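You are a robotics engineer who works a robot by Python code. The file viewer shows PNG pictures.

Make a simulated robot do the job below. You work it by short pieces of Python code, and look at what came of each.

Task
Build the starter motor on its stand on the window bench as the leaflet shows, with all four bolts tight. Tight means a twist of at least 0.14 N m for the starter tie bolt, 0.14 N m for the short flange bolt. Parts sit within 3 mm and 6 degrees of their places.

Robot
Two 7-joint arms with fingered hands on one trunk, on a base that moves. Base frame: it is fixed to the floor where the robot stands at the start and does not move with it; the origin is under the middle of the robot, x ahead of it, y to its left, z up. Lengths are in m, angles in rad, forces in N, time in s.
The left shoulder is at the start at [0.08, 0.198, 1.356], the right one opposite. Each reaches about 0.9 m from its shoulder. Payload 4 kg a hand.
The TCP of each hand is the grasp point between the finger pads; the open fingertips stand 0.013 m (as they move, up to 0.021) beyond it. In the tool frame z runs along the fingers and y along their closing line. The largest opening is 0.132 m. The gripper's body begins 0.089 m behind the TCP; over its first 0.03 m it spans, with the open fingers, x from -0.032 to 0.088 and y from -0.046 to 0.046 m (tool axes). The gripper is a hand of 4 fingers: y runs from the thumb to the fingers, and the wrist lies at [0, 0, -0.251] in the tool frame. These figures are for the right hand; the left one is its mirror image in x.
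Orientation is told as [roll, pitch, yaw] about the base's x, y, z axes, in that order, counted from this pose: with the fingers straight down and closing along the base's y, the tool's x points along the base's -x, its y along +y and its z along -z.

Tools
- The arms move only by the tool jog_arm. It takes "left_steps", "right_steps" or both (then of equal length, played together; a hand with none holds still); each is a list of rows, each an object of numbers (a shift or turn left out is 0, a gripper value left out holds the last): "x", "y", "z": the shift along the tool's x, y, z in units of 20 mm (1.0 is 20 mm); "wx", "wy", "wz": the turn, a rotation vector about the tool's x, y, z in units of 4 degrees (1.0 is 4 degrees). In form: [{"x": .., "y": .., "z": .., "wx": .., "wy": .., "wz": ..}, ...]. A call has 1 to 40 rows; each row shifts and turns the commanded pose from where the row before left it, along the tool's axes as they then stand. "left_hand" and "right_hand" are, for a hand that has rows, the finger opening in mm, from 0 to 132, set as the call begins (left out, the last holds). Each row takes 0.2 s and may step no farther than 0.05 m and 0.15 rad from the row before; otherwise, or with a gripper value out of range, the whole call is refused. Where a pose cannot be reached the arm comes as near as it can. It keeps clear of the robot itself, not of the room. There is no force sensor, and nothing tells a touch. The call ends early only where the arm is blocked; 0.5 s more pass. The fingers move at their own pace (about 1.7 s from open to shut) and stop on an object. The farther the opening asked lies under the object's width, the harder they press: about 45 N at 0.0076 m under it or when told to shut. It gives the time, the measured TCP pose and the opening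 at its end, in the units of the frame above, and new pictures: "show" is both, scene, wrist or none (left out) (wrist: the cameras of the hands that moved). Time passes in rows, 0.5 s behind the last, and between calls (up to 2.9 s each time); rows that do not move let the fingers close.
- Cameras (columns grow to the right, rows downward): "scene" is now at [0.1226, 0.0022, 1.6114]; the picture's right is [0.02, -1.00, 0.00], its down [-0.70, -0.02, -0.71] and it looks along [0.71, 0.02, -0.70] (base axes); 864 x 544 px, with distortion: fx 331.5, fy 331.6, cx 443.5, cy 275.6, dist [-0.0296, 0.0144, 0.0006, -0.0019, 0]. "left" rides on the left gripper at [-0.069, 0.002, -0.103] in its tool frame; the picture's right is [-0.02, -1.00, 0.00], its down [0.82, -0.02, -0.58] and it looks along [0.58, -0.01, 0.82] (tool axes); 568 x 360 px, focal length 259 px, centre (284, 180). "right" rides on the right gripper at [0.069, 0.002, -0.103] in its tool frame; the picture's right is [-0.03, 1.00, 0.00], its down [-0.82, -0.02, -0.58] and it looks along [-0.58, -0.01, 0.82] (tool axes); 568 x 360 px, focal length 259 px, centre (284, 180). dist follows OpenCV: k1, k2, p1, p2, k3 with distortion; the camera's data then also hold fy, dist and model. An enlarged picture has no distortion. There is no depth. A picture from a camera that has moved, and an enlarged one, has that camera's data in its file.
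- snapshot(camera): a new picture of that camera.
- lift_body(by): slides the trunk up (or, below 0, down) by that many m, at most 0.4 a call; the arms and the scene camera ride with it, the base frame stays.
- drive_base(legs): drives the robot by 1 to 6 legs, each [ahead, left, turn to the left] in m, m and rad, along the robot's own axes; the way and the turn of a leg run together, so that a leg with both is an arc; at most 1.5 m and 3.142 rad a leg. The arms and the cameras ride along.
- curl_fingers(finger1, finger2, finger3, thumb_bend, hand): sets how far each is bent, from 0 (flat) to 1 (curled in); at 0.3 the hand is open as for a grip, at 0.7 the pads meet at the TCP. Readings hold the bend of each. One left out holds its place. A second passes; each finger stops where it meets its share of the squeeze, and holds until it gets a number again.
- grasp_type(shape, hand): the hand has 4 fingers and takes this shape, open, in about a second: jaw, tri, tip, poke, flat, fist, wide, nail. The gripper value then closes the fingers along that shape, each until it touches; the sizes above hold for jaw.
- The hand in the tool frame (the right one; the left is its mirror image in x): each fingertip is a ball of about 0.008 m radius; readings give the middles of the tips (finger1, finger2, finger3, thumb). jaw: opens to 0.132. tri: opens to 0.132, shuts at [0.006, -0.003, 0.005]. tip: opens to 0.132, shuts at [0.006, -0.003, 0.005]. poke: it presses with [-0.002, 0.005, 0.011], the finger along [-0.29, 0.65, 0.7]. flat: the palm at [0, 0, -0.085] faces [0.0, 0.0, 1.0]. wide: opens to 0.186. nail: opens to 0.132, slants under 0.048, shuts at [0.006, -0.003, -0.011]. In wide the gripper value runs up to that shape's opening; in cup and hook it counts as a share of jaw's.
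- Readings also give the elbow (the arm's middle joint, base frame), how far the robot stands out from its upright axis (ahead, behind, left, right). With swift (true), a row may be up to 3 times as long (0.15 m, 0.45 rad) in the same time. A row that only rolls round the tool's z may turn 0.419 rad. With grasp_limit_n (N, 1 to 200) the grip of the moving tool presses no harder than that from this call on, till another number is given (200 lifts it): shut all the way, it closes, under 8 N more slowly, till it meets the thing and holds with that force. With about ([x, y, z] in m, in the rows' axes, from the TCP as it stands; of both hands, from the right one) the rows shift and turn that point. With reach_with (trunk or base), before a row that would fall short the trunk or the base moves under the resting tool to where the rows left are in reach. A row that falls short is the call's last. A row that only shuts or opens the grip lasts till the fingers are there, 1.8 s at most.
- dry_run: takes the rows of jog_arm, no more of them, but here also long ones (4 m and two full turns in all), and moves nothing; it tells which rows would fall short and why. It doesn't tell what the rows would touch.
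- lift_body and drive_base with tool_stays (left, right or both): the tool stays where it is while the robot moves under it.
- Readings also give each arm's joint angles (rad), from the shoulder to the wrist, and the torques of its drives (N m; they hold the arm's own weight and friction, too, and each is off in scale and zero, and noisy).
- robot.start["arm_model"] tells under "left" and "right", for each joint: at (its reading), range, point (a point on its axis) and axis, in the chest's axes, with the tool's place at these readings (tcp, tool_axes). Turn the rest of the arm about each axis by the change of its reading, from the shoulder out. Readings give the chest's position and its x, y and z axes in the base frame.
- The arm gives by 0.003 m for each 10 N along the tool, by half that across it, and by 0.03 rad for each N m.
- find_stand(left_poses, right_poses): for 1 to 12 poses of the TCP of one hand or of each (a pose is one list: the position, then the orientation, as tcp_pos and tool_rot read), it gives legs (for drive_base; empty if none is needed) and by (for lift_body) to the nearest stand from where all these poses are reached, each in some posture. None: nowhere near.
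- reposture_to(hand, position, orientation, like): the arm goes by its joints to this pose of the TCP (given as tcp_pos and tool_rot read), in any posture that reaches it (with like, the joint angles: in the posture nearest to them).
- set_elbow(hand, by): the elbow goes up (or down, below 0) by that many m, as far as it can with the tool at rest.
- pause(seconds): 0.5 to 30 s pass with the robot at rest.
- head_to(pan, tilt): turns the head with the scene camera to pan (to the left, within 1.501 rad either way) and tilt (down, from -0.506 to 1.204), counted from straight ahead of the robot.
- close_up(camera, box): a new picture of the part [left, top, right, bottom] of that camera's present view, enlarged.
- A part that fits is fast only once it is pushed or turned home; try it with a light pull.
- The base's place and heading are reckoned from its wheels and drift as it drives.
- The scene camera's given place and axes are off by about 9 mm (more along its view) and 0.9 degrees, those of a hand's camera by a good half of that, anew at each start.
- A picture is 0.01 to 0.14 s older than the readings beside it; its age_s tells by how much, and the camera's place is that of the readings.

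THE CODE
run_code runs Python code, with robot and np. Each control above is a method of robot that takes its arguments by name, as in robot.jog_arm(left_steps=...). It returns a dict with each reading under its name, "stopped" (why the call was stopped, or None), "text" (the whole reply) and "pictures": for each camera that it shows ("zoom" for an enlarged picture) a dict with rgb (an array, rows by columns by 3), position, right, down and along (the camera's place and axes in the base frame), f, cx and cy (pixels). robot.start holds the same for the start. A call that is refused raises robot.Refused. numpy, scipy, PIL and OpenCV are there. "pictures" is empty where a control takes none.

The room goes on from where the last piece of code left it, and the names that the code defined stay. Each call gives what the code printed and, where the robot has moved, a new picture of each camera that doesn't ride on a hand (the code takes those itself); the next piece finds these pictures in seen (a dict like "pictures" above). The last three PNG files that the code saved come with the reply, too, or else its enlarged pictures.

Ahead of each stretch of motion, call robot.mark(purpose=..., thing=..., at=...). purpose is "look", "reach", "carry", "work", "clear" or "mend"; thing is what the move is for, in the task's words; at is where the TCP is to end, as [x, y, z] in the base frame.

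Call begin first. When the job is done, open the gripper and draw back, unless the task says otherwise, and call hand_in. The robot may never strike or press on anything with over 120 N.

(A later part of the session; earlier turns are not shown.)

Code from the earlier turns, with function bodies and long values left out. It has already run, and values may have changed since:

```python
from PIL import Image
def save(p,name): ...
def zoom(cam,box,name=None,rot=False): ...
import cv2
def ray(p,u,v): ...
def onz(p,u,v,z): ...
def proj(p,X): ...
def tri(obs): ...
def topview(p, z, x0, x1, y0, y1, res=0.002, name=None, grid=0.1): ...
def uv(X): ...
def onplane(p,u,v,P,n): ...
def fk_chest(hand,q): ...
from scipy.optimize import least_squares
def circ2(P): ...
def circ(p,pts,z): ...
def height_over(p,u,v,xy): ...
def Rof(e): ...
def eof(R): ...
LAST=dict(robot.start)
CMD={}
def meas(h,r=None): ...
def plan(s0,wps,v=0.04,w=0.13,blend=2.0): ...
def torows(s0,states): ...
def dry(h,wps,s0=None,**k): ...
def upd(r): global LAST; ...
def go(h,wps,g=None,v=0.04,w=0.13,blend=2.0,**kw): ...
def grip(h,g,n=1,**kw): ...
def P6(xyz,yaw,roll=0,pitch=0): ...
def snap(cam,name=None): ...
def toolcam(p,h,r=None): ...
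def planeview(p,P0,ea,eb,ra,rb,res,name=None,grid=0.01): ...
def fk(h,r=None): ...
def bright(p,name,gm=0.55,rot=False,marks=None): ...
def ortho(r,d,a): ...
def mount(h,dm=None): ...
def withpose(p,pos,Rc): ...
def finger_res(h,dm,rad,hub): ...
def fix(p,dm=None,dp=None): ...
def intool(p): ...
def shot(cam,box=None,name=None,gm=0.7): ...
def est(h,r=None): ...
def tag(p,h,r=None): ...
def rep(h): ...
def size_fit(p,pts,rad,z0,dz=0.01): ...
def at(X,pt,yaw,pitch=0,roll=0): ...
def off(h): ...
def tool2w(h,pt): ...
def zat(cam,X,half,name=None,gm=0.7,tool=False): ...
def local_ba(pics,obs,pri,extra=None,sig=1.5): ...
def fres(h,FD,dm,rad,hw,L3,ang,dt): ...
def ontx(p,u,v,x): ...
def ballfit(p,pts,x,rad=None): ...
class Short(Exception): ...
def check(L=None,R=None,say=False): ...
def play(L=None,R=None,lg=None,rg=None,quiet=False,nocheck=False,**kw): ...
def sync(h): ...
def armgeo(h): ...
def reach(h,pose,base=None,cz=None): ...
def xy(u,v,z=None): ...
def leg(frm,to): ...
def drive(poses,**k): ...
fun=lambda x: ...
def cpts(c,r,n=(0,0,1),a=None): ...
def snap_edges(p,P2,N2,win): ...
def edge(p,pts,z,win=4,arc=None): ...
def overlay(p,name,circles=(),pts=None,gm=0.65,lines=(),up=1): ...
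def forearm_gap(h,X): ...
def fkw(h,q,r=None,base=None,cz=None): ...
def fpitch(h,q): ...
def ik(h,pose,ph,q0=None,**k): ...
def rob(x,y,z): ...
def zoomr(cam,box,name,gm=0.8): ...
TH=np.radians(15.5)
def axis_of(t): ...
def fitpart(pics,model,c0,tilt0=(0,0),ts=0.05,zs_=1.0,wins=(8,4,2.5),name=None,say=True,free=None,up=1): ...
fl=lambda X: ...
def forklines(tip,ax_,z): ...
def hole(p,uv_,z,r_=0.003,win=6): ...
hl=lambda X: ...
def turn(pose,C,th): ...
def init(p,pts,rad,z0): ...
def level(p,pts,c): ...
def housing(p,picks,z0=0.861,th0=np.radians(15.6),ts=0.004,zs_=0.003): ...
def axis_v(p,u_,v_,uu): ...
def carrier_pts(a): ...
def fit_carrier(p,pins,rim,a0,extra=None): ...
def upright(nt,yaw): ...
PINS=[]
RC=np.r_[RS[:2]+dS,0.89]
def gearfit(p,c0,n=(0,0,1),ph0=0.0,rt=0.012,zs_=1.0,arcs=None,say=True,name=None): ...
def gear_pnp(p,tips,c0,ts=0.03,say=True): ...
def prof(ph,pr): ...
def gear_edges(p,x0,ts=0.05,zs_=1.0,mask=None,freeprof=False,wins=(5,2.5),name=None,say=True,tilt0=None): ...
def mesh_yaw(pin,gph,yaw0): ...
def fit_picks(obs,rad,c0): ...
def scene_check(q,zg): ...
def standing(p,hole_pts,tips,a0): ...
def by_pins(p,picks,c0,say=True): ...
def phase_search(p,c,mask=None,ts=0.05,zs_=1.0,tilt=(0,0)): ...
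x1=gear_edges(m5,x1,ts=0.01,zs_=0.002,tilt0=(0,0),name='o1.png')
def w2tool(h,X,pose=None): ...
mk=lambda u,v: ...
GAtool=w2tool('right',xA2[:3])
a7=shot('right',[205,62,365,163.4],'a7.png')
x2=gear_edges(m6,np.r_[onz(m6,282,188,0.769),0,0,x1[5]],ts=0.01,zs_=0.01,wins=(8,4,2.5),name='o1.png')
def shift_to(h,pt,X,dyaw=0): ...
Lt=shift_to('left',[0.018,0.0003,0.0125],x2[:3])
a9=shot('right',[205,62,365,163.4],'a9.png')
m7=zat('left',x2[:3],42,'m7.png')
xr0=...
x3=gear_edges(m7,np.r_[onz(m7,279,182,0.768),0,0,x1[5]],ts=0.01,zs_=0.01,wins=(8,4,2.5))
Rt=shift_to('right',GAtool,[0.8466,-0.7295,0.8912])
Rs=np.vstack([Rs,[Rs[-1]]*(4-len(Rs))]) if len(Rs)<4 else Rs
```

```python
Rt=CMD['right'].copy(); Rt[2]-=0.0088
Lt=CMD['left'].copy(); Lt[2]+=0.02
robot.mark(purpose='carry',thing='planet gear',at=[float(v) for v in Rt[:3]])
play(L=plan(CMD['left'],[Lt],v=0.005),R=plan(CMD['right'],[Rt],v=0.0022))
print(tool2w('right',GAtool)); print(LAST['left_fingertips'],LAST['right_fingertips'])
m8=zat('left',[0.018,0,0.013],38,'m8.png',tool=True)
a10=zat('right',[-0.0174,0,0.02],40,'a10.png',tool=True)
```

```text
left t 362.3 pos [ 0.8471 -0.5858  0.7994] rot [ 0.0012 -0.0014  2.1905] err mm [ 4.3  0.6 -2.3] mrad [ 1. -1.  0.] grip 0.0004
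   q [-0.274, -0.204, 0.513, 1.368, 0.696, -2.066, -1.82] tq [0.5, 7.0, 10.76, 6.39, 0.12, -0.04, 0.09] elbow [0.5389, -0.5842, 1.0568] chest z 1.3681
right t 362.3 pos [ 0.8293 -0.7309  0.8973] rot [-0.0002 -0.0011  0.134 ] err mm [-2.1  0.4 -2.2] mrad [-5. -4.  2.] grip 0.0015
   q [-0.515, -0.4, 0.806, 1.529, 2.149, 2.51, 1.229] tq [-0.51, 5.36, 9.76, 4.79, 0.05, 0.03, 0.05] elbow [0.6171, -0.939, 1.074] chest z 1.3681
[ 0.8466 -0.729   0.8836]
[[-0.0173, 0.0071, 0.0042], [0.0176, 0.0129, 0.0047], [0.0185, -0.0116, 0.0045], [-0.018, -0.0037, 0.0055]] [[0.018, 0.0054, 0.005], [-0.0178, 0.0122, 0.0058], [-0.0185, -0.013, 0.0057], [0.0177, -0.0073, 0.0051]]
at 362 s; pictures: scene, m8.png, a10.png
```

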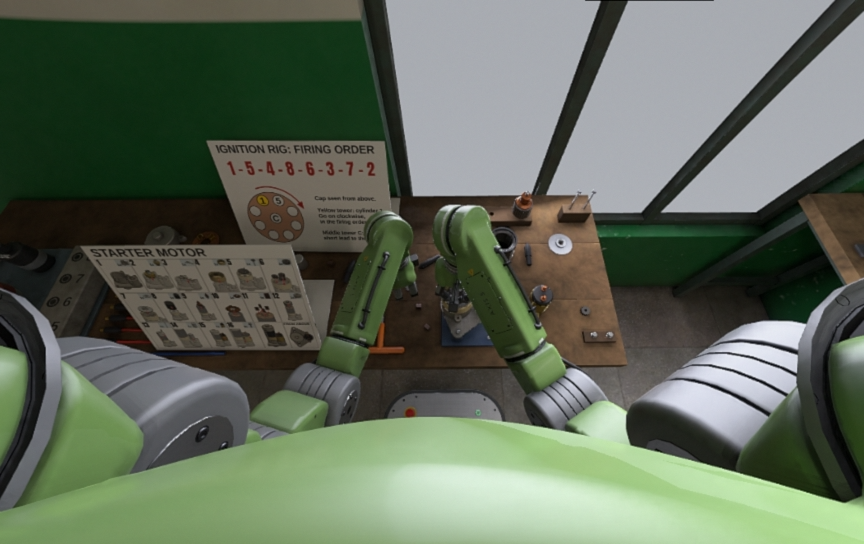

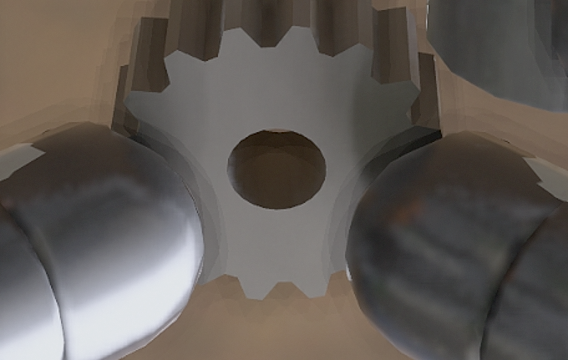

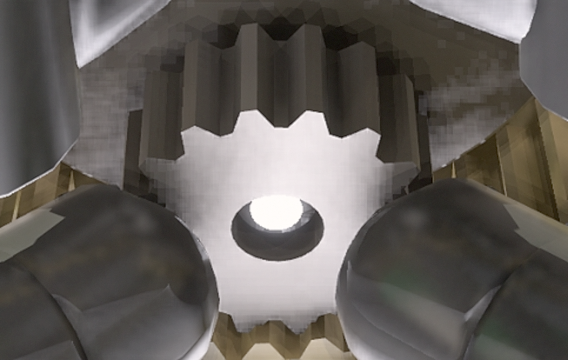

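```python
c=tool2w('right',GAtool)
mk=lambda u,v: not ((u<222 and v>175) or (u>335 and v>170))
for t in [(0,0),(0,0.15),(0,-0.15)]:
    xx=phase_search(a10,onz(a10,277.5,228,c[2]),mask=mk,ts=0.5,tilt=t)
    xx=gear_edges(a10,xx,ts=0.5,mask=mk,name='o1.png')
print(onz(a10,276,212,0.879), c)
```

```text
gear [ 0.8465 -0.7291  0.8843] tilt [-0.55 -0.54] phase 9.4 inl 42/54 rms 0.56
gear [ 0.8467 -0.7291  0.8836] tilt [-1.25  8.59] phase 16.4 inl 70/72 rms 0.34
gear [ 0.8468 -0.7292  0.8835] tilt [-9.6  -3.84] phase 16.6 inl 34/51 rms 0.58
[ 0.8485 -0.729   0.879 ] [ 0.8466 -0.729   0.8836]
at 362 s; pictures: o1.png
```

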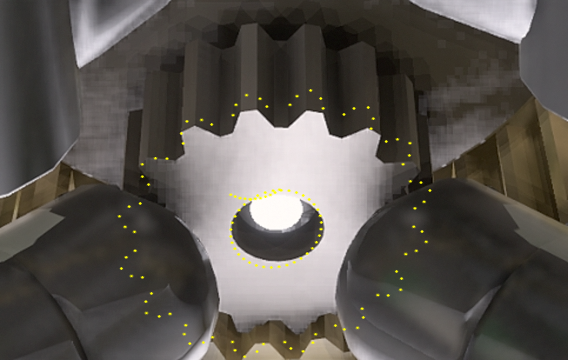

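```python
robot.mark(purpose='clear',thing='planet gear',at=[float(v) for v in CMD['right'][:3]+[0,0,0.03]])
grip('right',17,n=2,quiet=True)
print(LAST['right_fingertips'])
a11=zat('right',[-0.0174,0,0.02],40,'a11.png',tool=True)
c=tool2w('left',[0.018,0,0.013])
mk=lambda u,v: not ((u<215 and v>118) or (u>340 and v>125))
xL=phase_search(m8,onz(m8,276.5,169,c[2]),mask=mk,ts=0.2)
xL=gear_edges(m8,xL,ts=0.2,mask=mk,name='o1.png')
GLtool=w2tool('left',xL[:3]); gphL=xL[5]-est('left')[5]; print(GLtool)
```

```text
[[0.0185, 0.0165, 0.0059], [-0.0181, 0.0163, 0.0045], [-0.0187, -0.0172, 0.0043], [0.0177, -0.0158, 0.006]]
gear [ 0.8569 -0.6004  0.7857] tilt [0.4  0.16] phase 5.8 inl 80/83 rms 0.36
[0.0178 0.0004 0.0142]
at 364 s; pictures: scene, a11.png, o1.png
```

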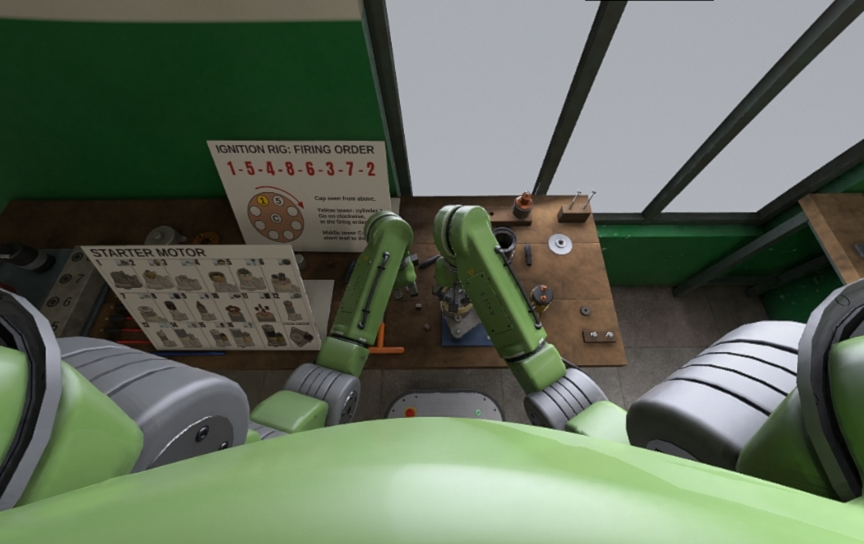

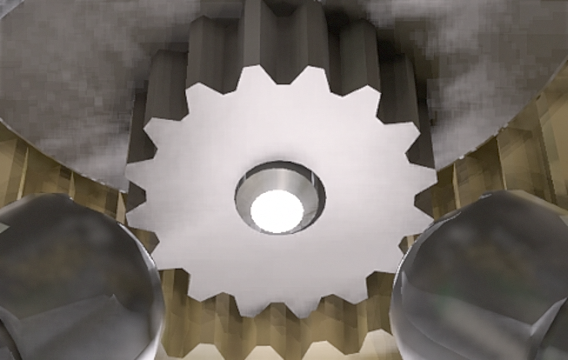

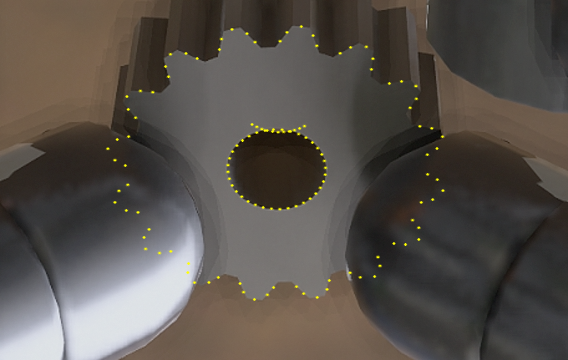

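```python
xs0=phase_search(a11,onz(a11,280,197,0.879),ts=0.05)
xs0=gear_edges(a11,xs0,ts=0.05,tilt0=(0,0)); print(onz(a11,277,212,xs0[2]+0.001))
yawL=mesh_yaw(PINS[1],gphL,TH+np.radians(180-64.5)-2*np.pi); print('facing',np.degrees(yawL-TH+np.pi), np.degrees(CMD['left'][5]-TH+np.pi))
pin1=np.r_[RC[:2]+PINS[1][:2]+[-0.0005,0],0.880]
hovL=at(np.r_[pin1[:2],0.912],GLtool,yawL); hovL[:3]-=off('left')[:3]
GBw=xy(0.599,-1.266,0.7699)
preB=at(GBw+[0,0,0.030],[-0.018,0,0.012],TH)
r1=CMD['right'].copy(); r1[2]=0.94
r2=P6(xy(0.60,-1.12,0.94),TH-0.06); r3=preB+[0,0,0.05,0,0,0]
Rs=plan(CMD['right'],[(r1,0.018),(r2,0.04),(P6(xy(0.585,-1.245,0.90),TH),0.04),(preB+[0,0,0.025,0,0,0],0.03),(preB,0.015)])
l1=CMD['left'].copy(); l1[2]=0.925; l1[:2]=l1[:2]+0.2*(hovL[:2]-l1[:2]); l1[5]=(l1[5]+yawL)/2
Ls=plan(CMD['left'],[(l1,0.016),(hovL+[0,0,0.012,0,0,0],0.022),(hovL,0.007)])
print(len(Ls),len(Rs))
robot.mark(purpose='carry',thing='planet gear',at=[float(v) for v in hovL[:3]])
play(L=Ls,R=Rs,rg=22)
b1=zat('right',GBw,45,'b1.png')
m9=shot('left',[204,62,364,163.4],'m9.png')
```

```text
gear [ 0.8467 -0.7285  0.8812] tilt [0.17 0.39] phase 16.5 inl 116/125 rms 0.35
[ 0.8474 -0.7286  0.8823]
facing -53.397548618164016 -70.00000000000003
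17 17
left t 367.6 pos [ 0.8023 -0.7099  0.9262] rot [ 0.0037 -0.003   2.4742] err mm [ 4.5 -1.8 -1.7] mrad [ 4. -3. -6.] grip 0.0004
   q [-0.644, -0.515, 1.11, 1.351, 1.019, -2.541, -0.846] tq [0.57, 5.71, 11.78, 6.73, -0.02, 0.1, -0.02] elbow [0.5247, -0.6002, 1.102] chest z 1.3643
right t 367.6 pos [ 0.897  -1.0655  0.8117] rot [-0.0039  0.0011  0.2714] err mm [-1.2 -0.8 -0.2] mrad [-4.  1.  1.] grip 0.0208
   q [0.581, -0.436, 0.726, 1.405, 2.426, 2.089, 0.276] tq [-0.74, 4.65, 8.91, 5.34, 0.09, -0.09, 0.11] elbow [0.6053, -0.9695, 1.0626] chest z 1.3643
at 368 s; pictures: scene, b1.png, m9.png
```

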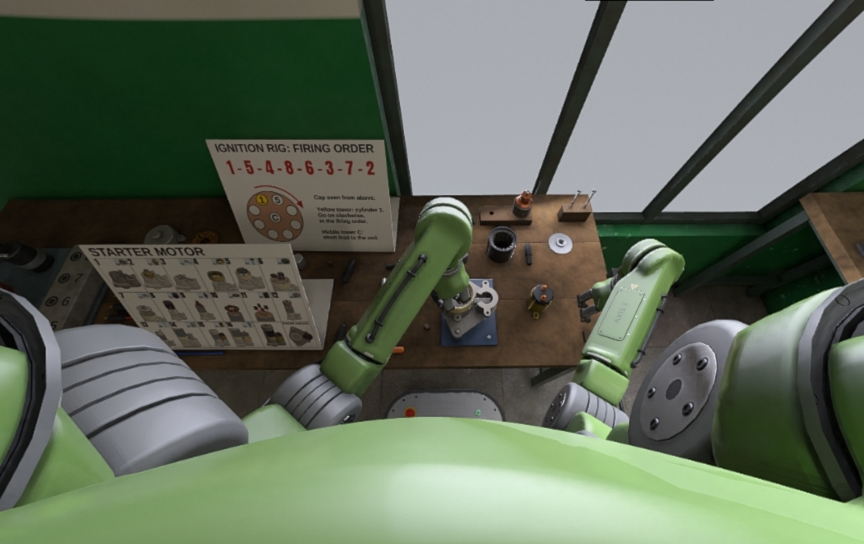

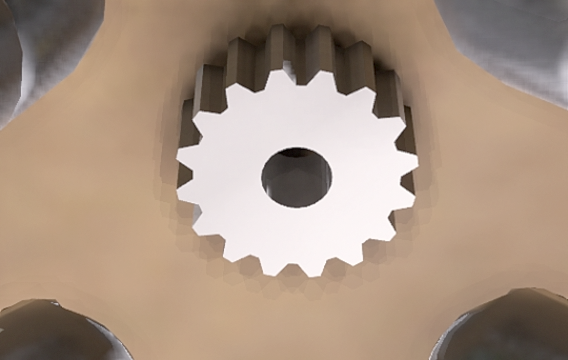

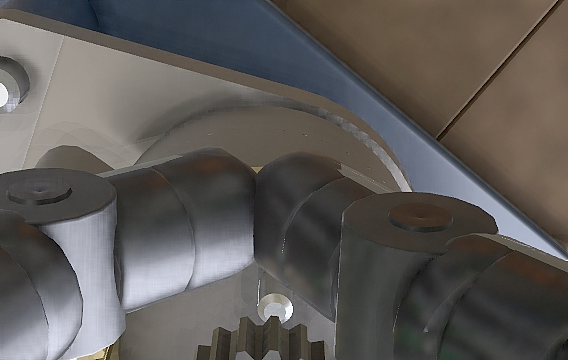

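```python
m10=zat('left',[0.018,0,0.02],70,'m10.png',tool=True)
m11=zat('left',pin1,20,'m11.png')
xB=phase_search(b1,onz(b1,297,177,0.7699),ts=0.01,zs_=0.005)
xB=gear_edges(b1,xB,ts=0.01,zs_=0.005,tilt0=(0,0)); print(w2tool('right',xB[:3]))
pl=shot('left',None,'l.png')
```

```text
gear [ 0.915  -1.0586  0.77  ] tilt [0.1  0.31] phase 1.3 inl 126/126 rms 0.21
[-0.0192  0.002   0.0417]
at 368 s; pictures: m10.png, m11.png, l.png
```

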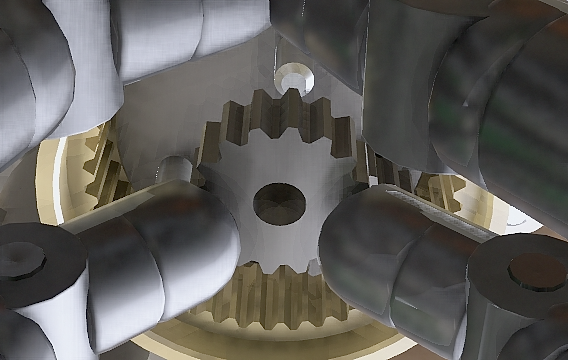

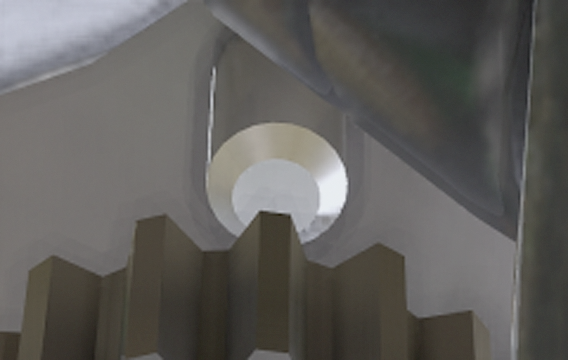

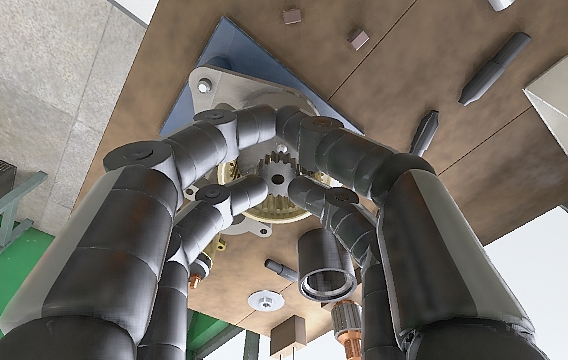

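```python
for z in (0.879,0.881,0.883): print(onz(m11,275.5,198.5,z))
print('gear',tool2w('left',GLtool))
overlay(m10,'o1.png',[(RC,0.0345,np.array([0,0,1.])),(RC,0.0353,np.array([0,0,1.]))])
xr=fitpart(m10,[(0.0345,0,[(-104,-80),(150,210)]),(0.0353,0,[(-104,-80),(150,210)]),(0.0345,0,[(82,102)])],RC,ts=0.003,name='o2.png',wins=(4,2.5),zs_=0.005)
```

```text
[ 0.8168 -0.72    0.879 ]
[ 0.816  -0.7194  0.881 ]
[ 0.8151 -0.7187  0.883 ]
gear [ 0.8159 -0.7212  0.9119]
fit [ 0.8296 -0.7331  0.8893] tilt deg [-0. -0.] free [] inliers 11/13 rms 0.45
at 368 s; pictures: o1.png, o2.png
```

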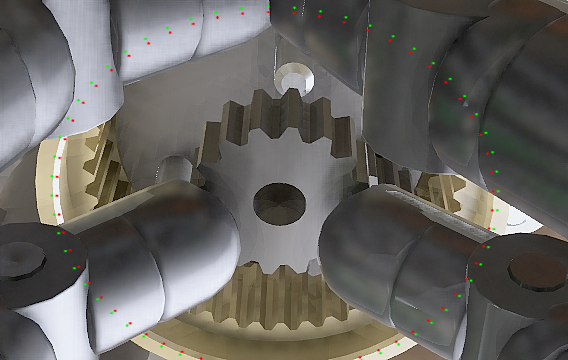

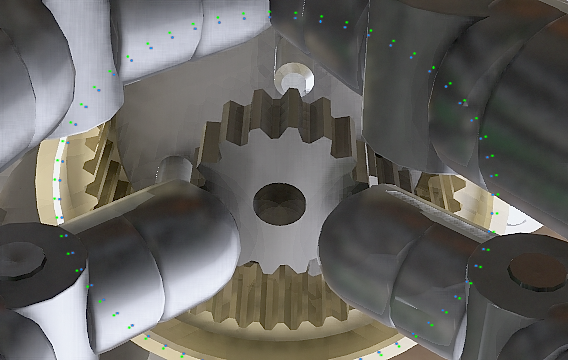

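```python
P1=np.array([0.8160,-0.7193,0.8945])
Lt=shift_to('left',GLtool,P1); Lm=Lt.copy(); Lm[2]+=0.008
Rt=shift_to('right',[-0.018,-0.0002,0.0128],xB[:3]); Rm=Rt.copy(); Rm[2]+=0.012
robot.mark(purpose='carry',thing='planet gear',at=[float(v) for v in Lt[:3]])
play(L=plan(CMD['left'],[Lm,Lt],v=0.004),R=plan(CMD['right'],[(Rm,0.008),(Rt,0.005)]))
print(tool2w('left',GLtool), w2tool('right',xB[:3]))
b2=zat('right',xB[:3],42,'b2.png')
m10=zat('left',[0.018,0,0.02],70,'m10.png',tool=True)
overlay(m10,'m10.png',[(RC,0.0345,np.array([0,0,1.])),(RC,0.0353,np.array([0,0,1.]))])
```

```text
left t 369.6 pos [ 0.8018 -0.7063  0.9102] rot [ 0.0038 -0.0014  2.4749] err mm [ 3.9 -0.1 -0.3] mrad [ 4. -1. -5.] grip 0.0004
   q [-0.634, -0.499, 1.042, 1.374, 0.97, -2.477, -0.904] tq [0.06, 5.68, 11.83, 6.1, 0.06, 0.03, 0.04] elbow [0.5219, -0.6007, 1.0909] chest z 1.3643
right t 369.6 pos [ 0.8971 -1.0635  0.7824] rot [-0.0049 -0.001   0.2705] err mm [-1.7 -1.1 -0.5] mrad [-5. -1.  0.] grip 0.0208
   q [0.576, -0.396, 0.646, 1.368, 2.491, 1.972, 0.347] tq [-0.94, 4.69, 9.43, 5.25, 0.02, 0.01, 0.03] elbow [0.6041, -0.9704, 1.0572] chest z 1.3643
[ 0.8155 -0.7176  0.8959] [-0.0185 -0.      0.0124]
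at 370 s; pictures: scene, b2.png, m10.png
```

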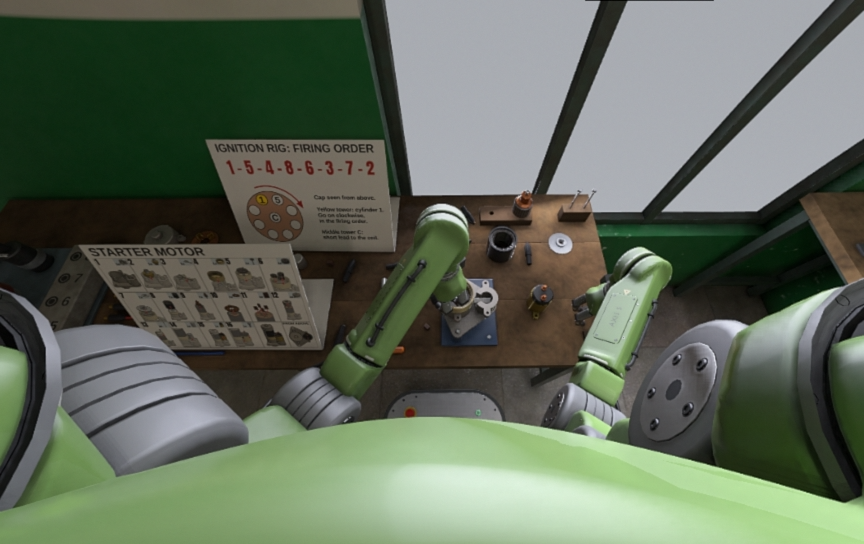

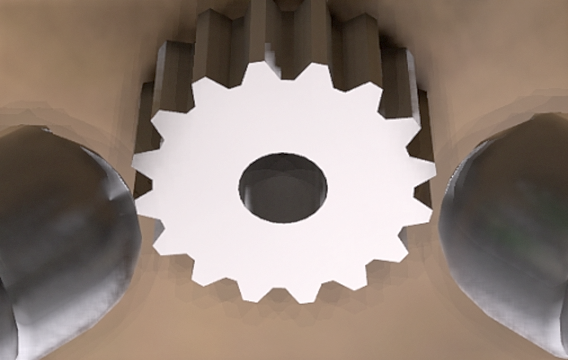

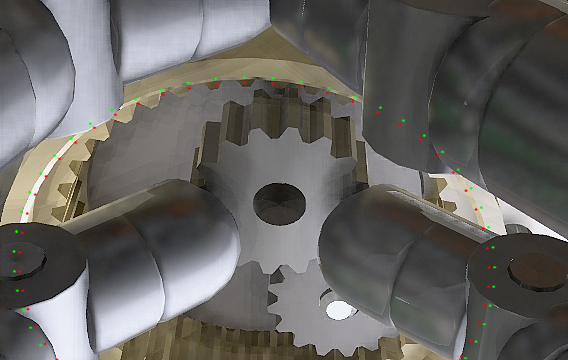

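```python
xr=fitpart(m10,[(0.0345,0,[(-75,35)]),(0.0353,0,[(-75,35)])],RC,ts=0.003,name='o2.png',wins=(4,2.5),zs_=0.0005)
for z in (0.881,0.882): 
    q=onz(m10,340,309.5,z); d=q[:2]-xr[:2]; print(q,np.linalg.norm(d),np.degrees(np.arctan2(d[1],d[0])-TH))
xB2=gear_edges(b2,np.r_[onz(b2,283,187,0.77),0,0,xB[5]],ts=0.01,zs_=0.01,wins=(8,4,2.5)); print(w2tool('right',xB2[:3]))
```

```text
fit [ 0.8286 -0.7329  0.89  ] tilt deg [-0.  0.] free [] inliers 30/44 rms 0.55
[ 0.8461 -0.7292  0.881 ] 0.017871034009322627 -3.692540620386783
[ 0.8453 -0.7287  0.882 ] 0.017276611450388342 -1.6422218278840235
gear [ 0.9157 -1.0586  0.7704] tilt [0.16 0.16] phase 1.3 inl 115/119 rms 0.19
[-0.0192 -0.0002  0.0121]
at 370 s; pictures: o2.png
```

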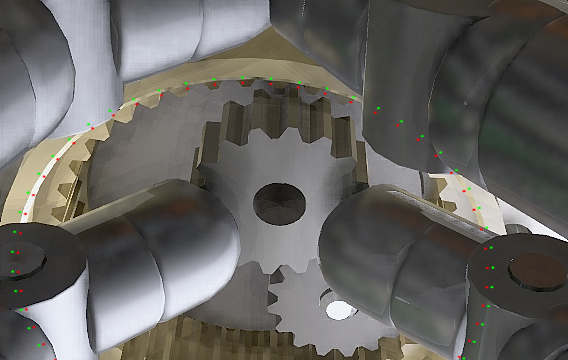

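```python
Lt=CMD['left'].copy(); Lt[:3]+=[0.0004,-0.0008,-0.003]
Rt=CMD['right'].copy(); Rt[:2]+=0.0005*np.array([np.cos(TH),np.sin(TH)])
Ls=plan(CMD['left'],[Lt],v=0.0016); Rs=plan(CMD['right'],[Rt],v=0.002,blend=1)
robot.mark(purpose='reach',thing='planet gear',at=[float(v) for v in Rt[:3]])
play(L=Ls,R=Rs,rg=0,grasp_limit_n=5)
print(tool2w('left',GLtool)); print(LAST['left_fingertips'],LAST['right_fingertips'])
b3=zat('right',[-0.018,0,0.013],38,'b3.png',tool=True)
```

```text
left t 371.3 pos [ 0.8009 -0.706   0.9056] rot [ 0.0036 -0.0028  2.4744] err mm [ 2.6  1.  -1.9] mrad [ 4. -3. -6.] grip 0.0004
   q [-0.635, -0.494, 1.026, 1.375, 0.958, -2.463, -0.915] tq [0.5, 6.0, 11.61, 6.25, 0.0, 0.1, 0.04] elbow [0.5243, -0.6004, 1.0886] chest z 1.3643
right t 371.3 pos [ 0.8971 -1.0616  0.7834] rot [-0.0025 -0.0018  0.2715] err mm [-2.1  0.7  0.4] mrad [-2. -2.  1.] grip 0.0014
   q [0.572, -0.398, 0.648, 1.37, 2.491, 1.976, 0.347] tq [-0.86, 4.21, 8.31, 4.21, -0.2, -0.15, 0.03] elbow [0.6041, -0.9704, 1.0572] chest z 1.3643
[ 0.8145 -0.7173  0.8913]
[[-0.0173, 0.0071, 0.0042], [0.0176, 0.0129, 0.0047], [0.0185, -0.0116, 0.0045], [-0.018, -0.0037, 0.0055]] [[0.0179, 0.0058, 0.0034], [-0.0185, 0.0121, 0.0064], [-0.0181, -0.0124, 0.0064], [0.0185, -0.0064, 0.0036]]
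at 371 s; pictures: scene, b3.png
```

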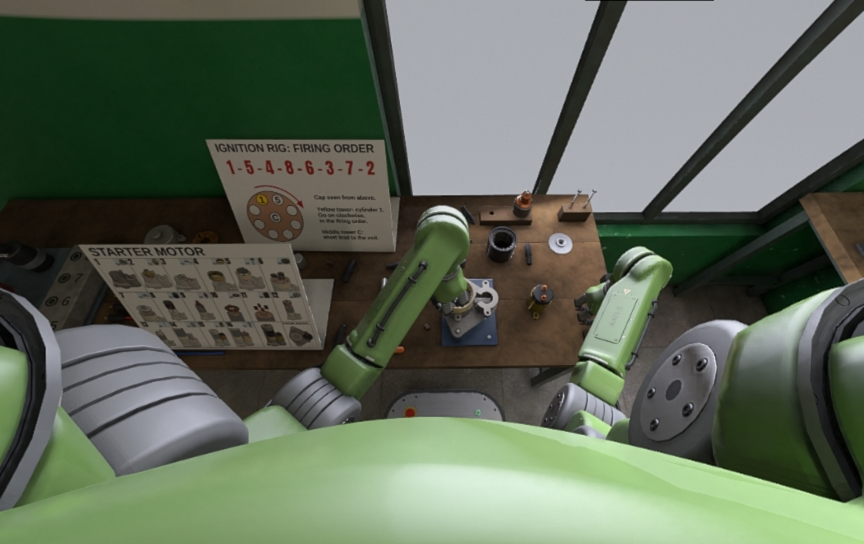

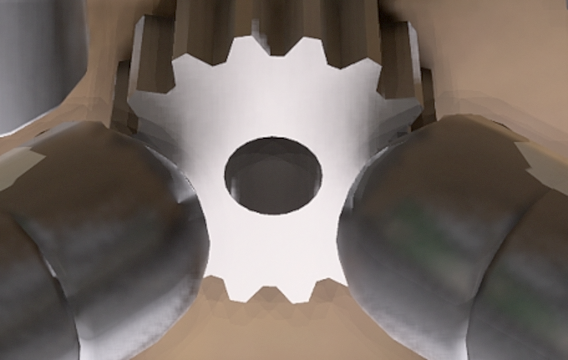

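```python
def left_vs_ring(name='o2.png'):
    p=zat('left',[0.018,0,0.02],70,None,tool=True)
    xr=fitpart(p,[(0.0345,0,[(-75,35)]),(0.0353,0,[(-75,35)])],RC,ts=0.003,name=name,wins=(5,2.5),zs_=0.0005)
    g=tool2w('left',GLtool); print('gear',g,'rel ring',np.round((g-xr[:3])*1000,1),'want',(np.array([0.8163,-0.7192])-[0.8286,-0.7329])*1000)
    return p,xr,g
m10,xr,g=left_vs_ring()
```

```text
fit [ 0.8288 -0.7328  0.89  ] tilt deg [0. 0.] free [] inliers 21/37 rms 0.49
gear [ 0.8145 -0.7173  0.8913] rel ring [-14.3  15.4   1.3] want [-12.3  13.7]
at 371 s; pictures: o2.png
```

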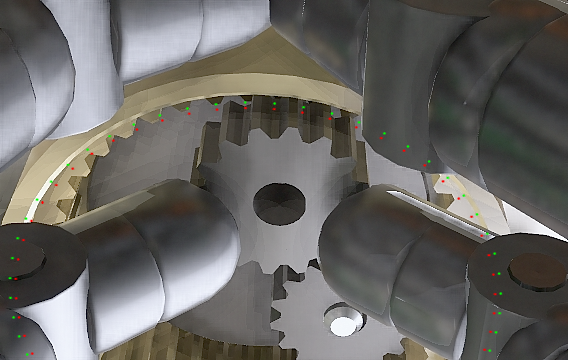

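```python
m12=shot('left',[215,115,315,178],'m12.png')
overlay(m12,'o1.png',[(RC,0.0345,np.array([0,0,1.])),(RC,0.0353,np.array([0,0,1.])),(RC-[0,0,0.008],0.0345,np.array([0,0,1.]))])
Image.fromarray(cv2.resize((255*(m10['rgb']/255.)**0.7).astype(np.uint8),None,fx=2,fy=2,interpolation=cv2.INTER_CUBIC)).save('m10.png')
```

```text
at 371 s; pictures: m12.png, o1.png, m10.png
```

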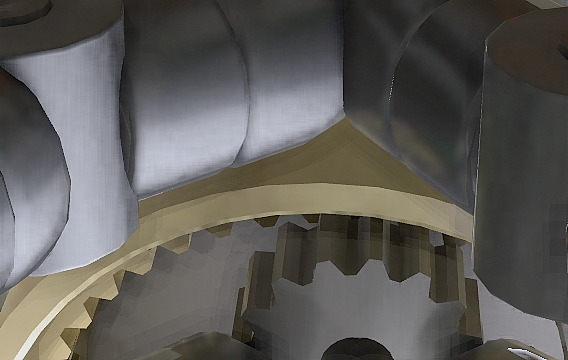

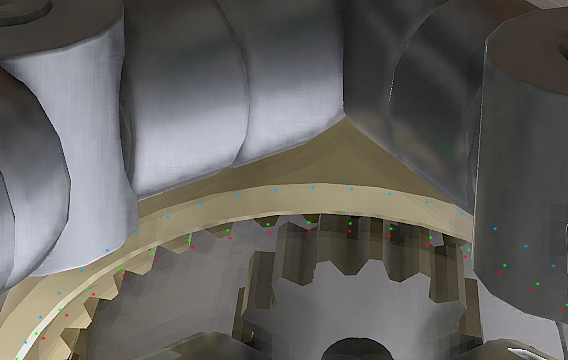

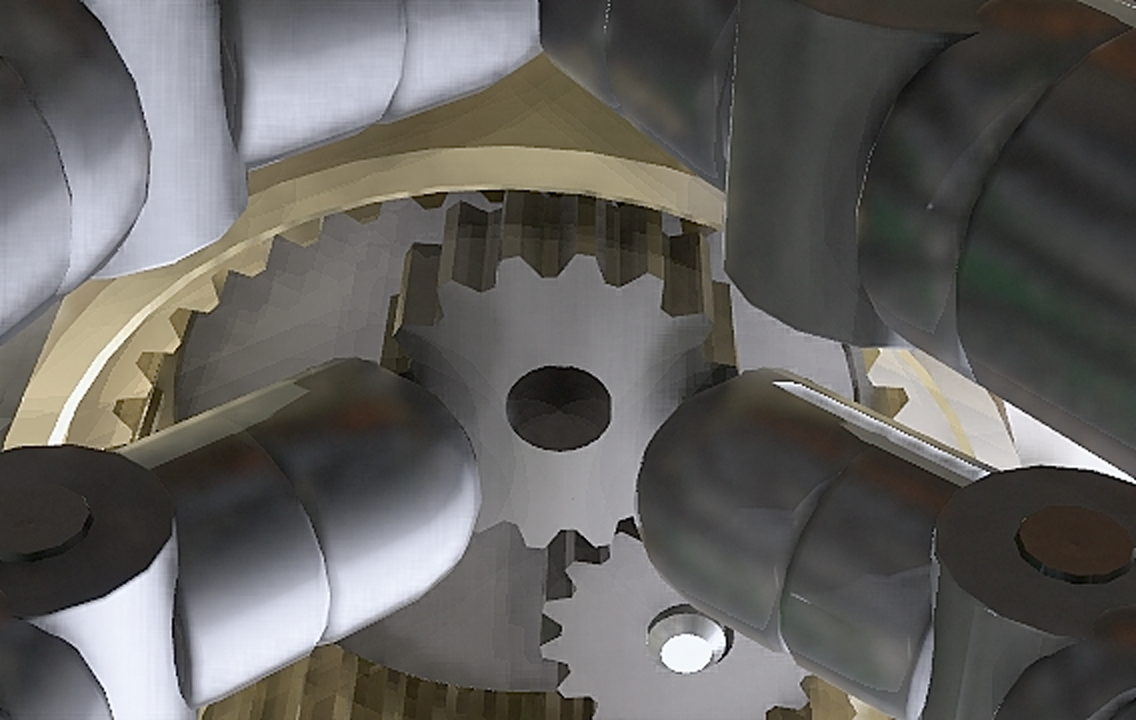

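```python
def ring_pts(p,pts,pins={},r=0.0345,c0=None,zs=0.01):
    c0=RC if c0 is None else c0
    def f(c):
        out=[(np.linalg.norm(onz(p,u,v,c[2])[:2]-c[:2])-r)*1000 for u,v in pts]
        for k,(u,v) in pins.items(): out+=list((onz(p,u,v,c[2]-0.0095)[:2]-c[:2]-PINS[k][:2])*1000)
        return np.r_[out,(c[2]-c0[2])/zs*0.2]
    s=least_squares(f,c0,x_scale=0.001); print('ring',s.x,np.round(s.fun,2)); return s.x
H=lambda L:[((u+0.5)/2-0.5,(v+0.5)/2-0.5) for u,v in L]
c=ring_pts(m10,H([(62,443),(98,372),(160,302),(218,260),(320,215),(410,196),(500,190),(600,195),(660,210),(710,230),(963,455),(925,395)]),{0:(343,326.5)})
print((g-c)*1000, PINS[1]*1000)
```

```text
ring [ 0.8282 -0.7323  0.8883] [-0.49 -0.25  0.02  0.15  0.2   0.11  0.1   0.35  0.23 -0.03 -0.04 -0.34  0.25 -0.52 -0.03]
[-13.63    14.9933   2.9927] [-12.3484  14.0019 879.    ]
at 371 s; pictures: none, as the robot has not moved
```

```python
Lt=CMD['left'].copy(); Lt[:3]+=[0.0010,-0.0010,-0.0008]
Rt=CMD['right'].copy(); Rt[2]+=0.02
robot.mark(purpose='carry',thing='planet gear',at=[float(v) for v in Lt[:3]])
play(L=plan(CMD['left'],[Lt],v=0.0008),R=plan(CMD['right'],[Rt],v=0.005))
g=tool2w('left',GLtool); print(g)
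m10=zat('left',[0.018,0,0.02],70,None,tool=True)
Image.fromarray(cv2.resize((255*(m10['rgb']/255.)**0.7).astype(np.uint8),None,fx=2,fy=2,interpolation=cv2.INTER_CUBIC)).save('m10.png')
b3=zat('right',[-0.018,0,0.013],38,'b3.png',tool=True)
```

```text
left t 372.9 pos [ 0.8023 -0.7073  0.906 ] rot [ 0.0031 -0.0021  2.4743] err mm [ 3.   0.7 -0.7] mrad [ 3. -2. -6.] grip 0.0004
   q [-0.639, -0.49, 1.026, 1.372, 0.956, -2.461, -0.913] tq [0.46, 5.64, 11.86, 6.16, 0.03, 0.04, 0.07] elbow [0.5224, -0.5988, 1.0889] chest z 1.3643
right t 372.9 pos [ 0.8981 -1.0637  0.8016] rot [-0.0051  0.      0.2712] err mm [-1.2 -1.4 -1.4] mrad [-5.  0.  1.] grip 0.0014
   q [0.574, -0.419, 0.693, 1.395, 2.449, 2.047, 0.307] tq [-0.82, 5.3, 9.41, 5.37, 0.05, 0.0, 0.06] elbow [0.6048, -0.9682, 1.0581] chest z 1.3643
[ 0.816  -0.7186  0.8917]
at 373 s; pictures: scene, m10.png, b3.png
```

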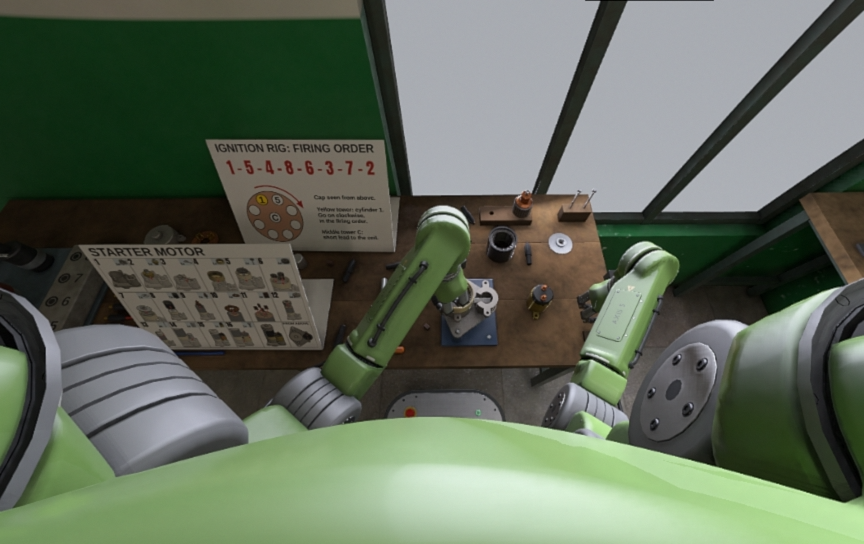

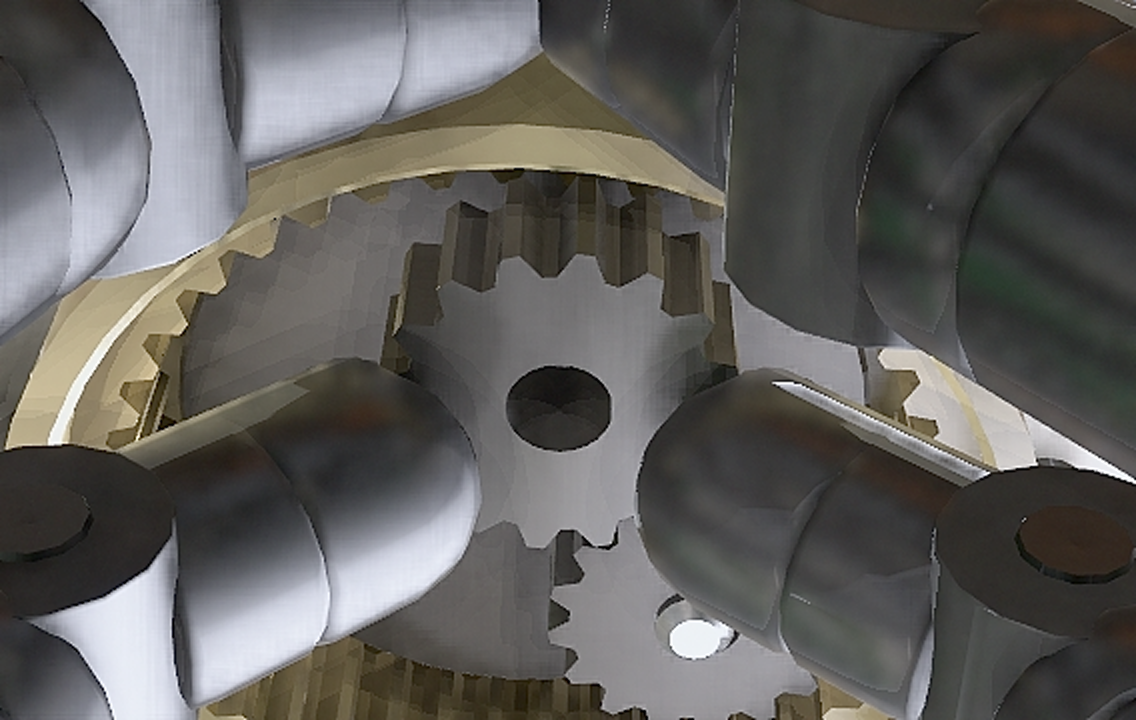

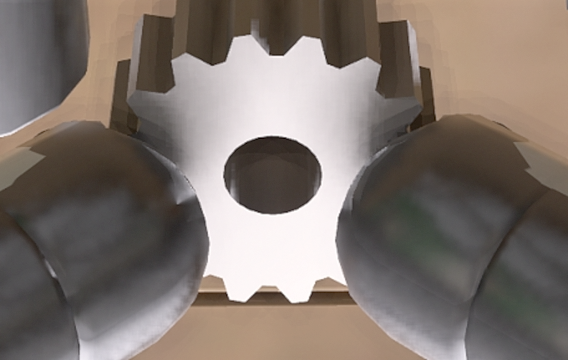

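```python
c=ring_pts(m10,H([(63,443),(100,362),(165,288),(220,246),(335,194),(420,176),(500,170),(600,175),(660,189),(715,207),(988,455),(950,385)]),{0:(346.5,319)})
print((g-c)*1000, PINS[1]*1000)
c=tool2w('right',[-0.018,0,0.0137])
mk=lambda u,v: not ((u<215 and v>112) or (u>338 and v>108))
xB3=phase_search(b3,onz(b3,273,175,c[2]),mask=mk,ts=0.2)
xB3=gear_edges(b3,xB3,ts=0.2,mask=mk,name='o1.png')
GBtool=w2tool('right',xB3[:3]); gphB=xB3[5]-est('right')[5]; print(GBtool)
```

```text
ring [ 0.8289 -0.732   0.8889] [-0.43 -0.18 -0.04  0.11  0.19  0.11  0.08  0.18  0.03 -0.05  0.2  -0.05 -0.06 -0.69 -0.02]
[-12.8822  13.3842   2.8255] [-12.3484  14.0019 879.    ]
gear [ 0.9159 -1.0597  0.7878] tilt [-0.15  0.2 ] phase 1.5 inl 77/77 rms 0.30
[-0.0182 -0.0009  0.0138]
at 373 s; pictures: o1.png
```

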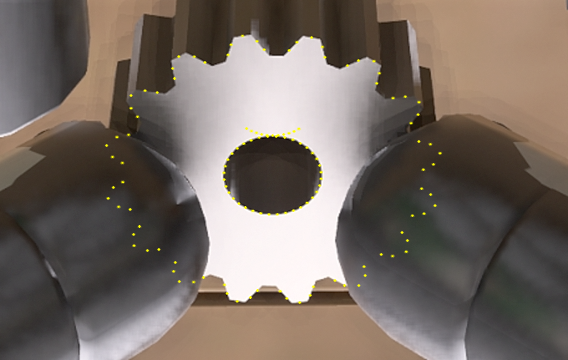

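```python
Lt=CMD['left'].copy(); Lt[:3]+=[0.0005,0.0,-0.0075]
robot.mark(purpose='carry',thing='planet gear',at=[float(v) for v in Lt[:3]])
go('left',[Lt],v=0.002)
g=tool2w('left',GLtool); print(g,LAST['left_fingertips'])
m10=zat('left',[0.018,0,0.02],45,'m10.png',tool=True)
```

```text
left t 374.4 pos [ 0.8033 -0.7075  0.8984] rot [ 0.0041 -0.0011  2.4757] err mm [ 3.5  0.5 -0.9] mrad [ 4. -1. -4.] grip 0.0004
   q [-0.635, -0.478, 0.997, 1.374, 0.935, -2.429, -0.937] tq [0.65, 6.2, 11.8, 6.25, -0.02, 0.04, -0.03] elbow [0.5217, -0.5979, 1.0869] chest z 1.3643
[ 0.817  -0.7188  0.8841] [[-0.0173, 0.0071, 0.0042], [0.0176, 0.0129, 0.0047], [0.0185, -0.0116, 0.0045], [-0.018, -0.0037, 0.0055]]
at 374 s; pictures: scene, m10.png
```

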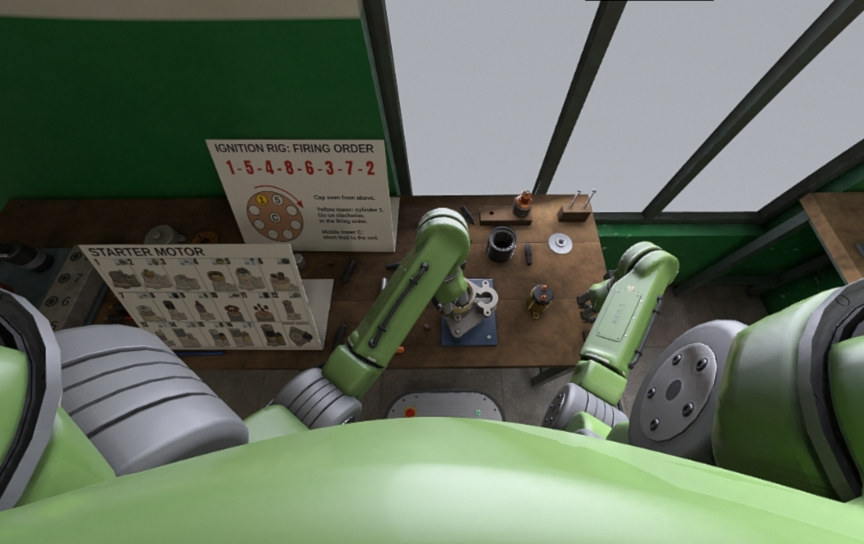

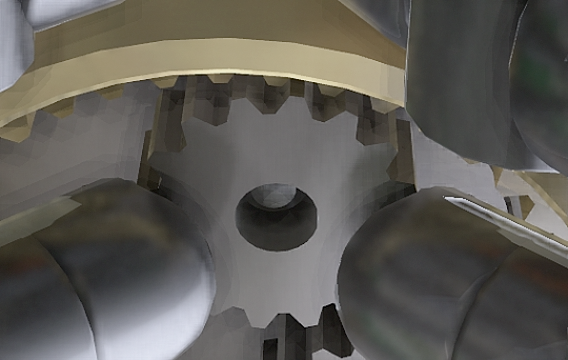

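```python
robot.mark(purpose='clear',thing='planet gear',at=[float(v) for v in xy(0.62,-0.73,0.97)])
grip('left',17,n=2,quiet=True)
m13=zat('left',[0.018,0,0.02],60,'m13.png',tool=True)
yawB=mesh_yaw(PINS[2],gphB,TH+np.radians(52)); print(np.degrees(yawB-TH))
pin2=np.r_[RC[:2]+PINS[2][:2],0.8805]
hovB=at(np.r_[pin2[:2],0.912],GBtool,yawB); hovB[:3]-=np.array([-0.0015,0.0005,-0.002])
l1=CMD['left'].copy(); l1[2]=0.935
Ls=plan(CMD['left'],[(l1,0.016),(P6(xy(0.62,-0.73,0.97),CMD['left'][5]),0.035)])
r1=CMD['right'].copy(); r1[2]=0.86; r1[:2]=xy(0.582,-1.255); r1[5]+=0.1
Rs=plan(CMD['right'],[(r1,0.02),(P6(xy(0.575,-1.12,0.94),(TH+yawB)/2),0.035),(hovB+[0,0,0.012,0,0,0],0.035),(hovB,0.007)])
print(len(Ls),len(Rs),check(Ls,Rs[:len(Ls)]),check(None,Rs))
```

```text
51.70679069413121
right hand would fall short: row 13, 14 (row 13: the arm would meet the other arm; short by 0.016 m and 0.052 rad; no clear posture reaches the last pose from here; it does with the base 0.1 m ahead and 0.0 to the left; it does with the tool turned by [0.105, 0.244, 0.0] rad about the base axes; with reach_with the robot looks for a place from which the rows are in reach)
right fingertips at the last pose, as now bent (base frame): [[0.802, -0.781, 0.921], [0.811, -0.745, 0.919], [0.834, -0.755, 0.919], [0.813, -0.785, 0.921]]
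10 16 True False
at 376 s; pictures: scene, m13.png
```

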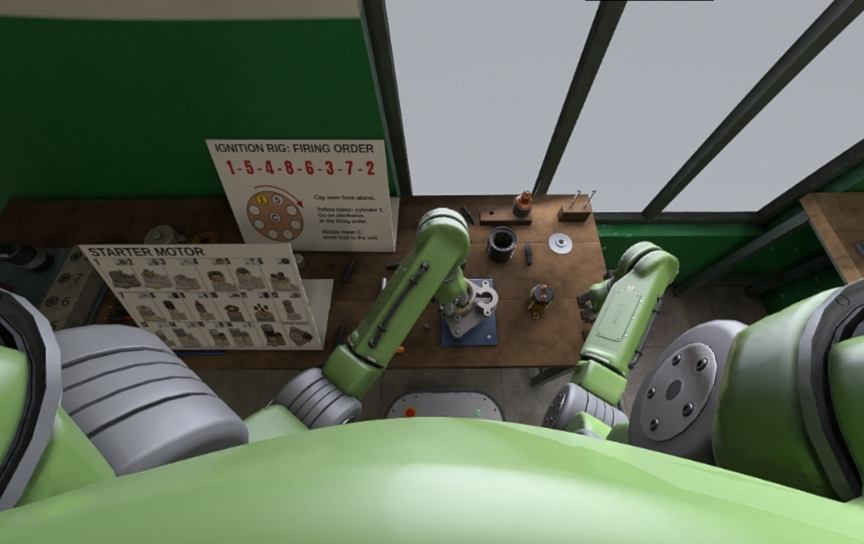

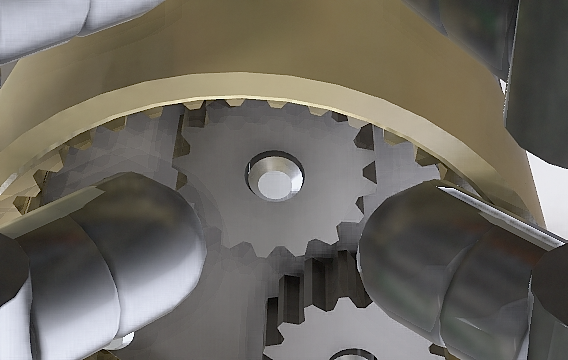

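```python
robot.mark(purpose='carry',thing='planet gear',at=[float(v) for v in hovB[:3]])
play(L=Ls,R=Rs)
a7=zat('right',[-0.018,0,0.02],70,None,tool=True)
def big(p,name,gm=0.7): Image.fromarray(cv2.resize((255*(p['rgb']/255.)**gm).astype(np.uint8),None,fx=2,fy=2,interpolation=cv2.INTER_CUBIC)).save(name)
big(a7,'a7.png')
a8=zat('right',pin2,22,'a8.png')
```

```text
left t 380.4 pos [ 0.7969 -0.5366  0.9678] rot [ 0.0037 -0.0018  2.475 ] err mm [ 4.4  1.2 -2.2] mrad [ 4. -2. -5.] grip 0.0154
   q [-0.115, -0.696, 1.306, 1.363, 1.068, -2.604, -1.323] tq [0.03, 3.85, 11.96, 5.56, 0.04, -0.04, 0.1] elbow [0.5037, -0.5826, 1.1352] chest z 1.3787
right t 380.4 pos [ 0.8136 -0.7661  0.9248] rot [-0.007   0.0072  1.1694] err mm [-2.6  1.2 -3. ] mrad [-7.  7. -4.] grip 0.0014
   q [-0.471, -0.585, 0.955, 1.585, 2.1, 2.562, 0.105] tq [-1.08, 4.05, 9.98, 5.08, -0.02, -0.04, 0.03] elbow [0.5953, -0.9616, 1.0969] chest z 1.3787
at 380 s; pictures: scene, a7.png, a8.png
```

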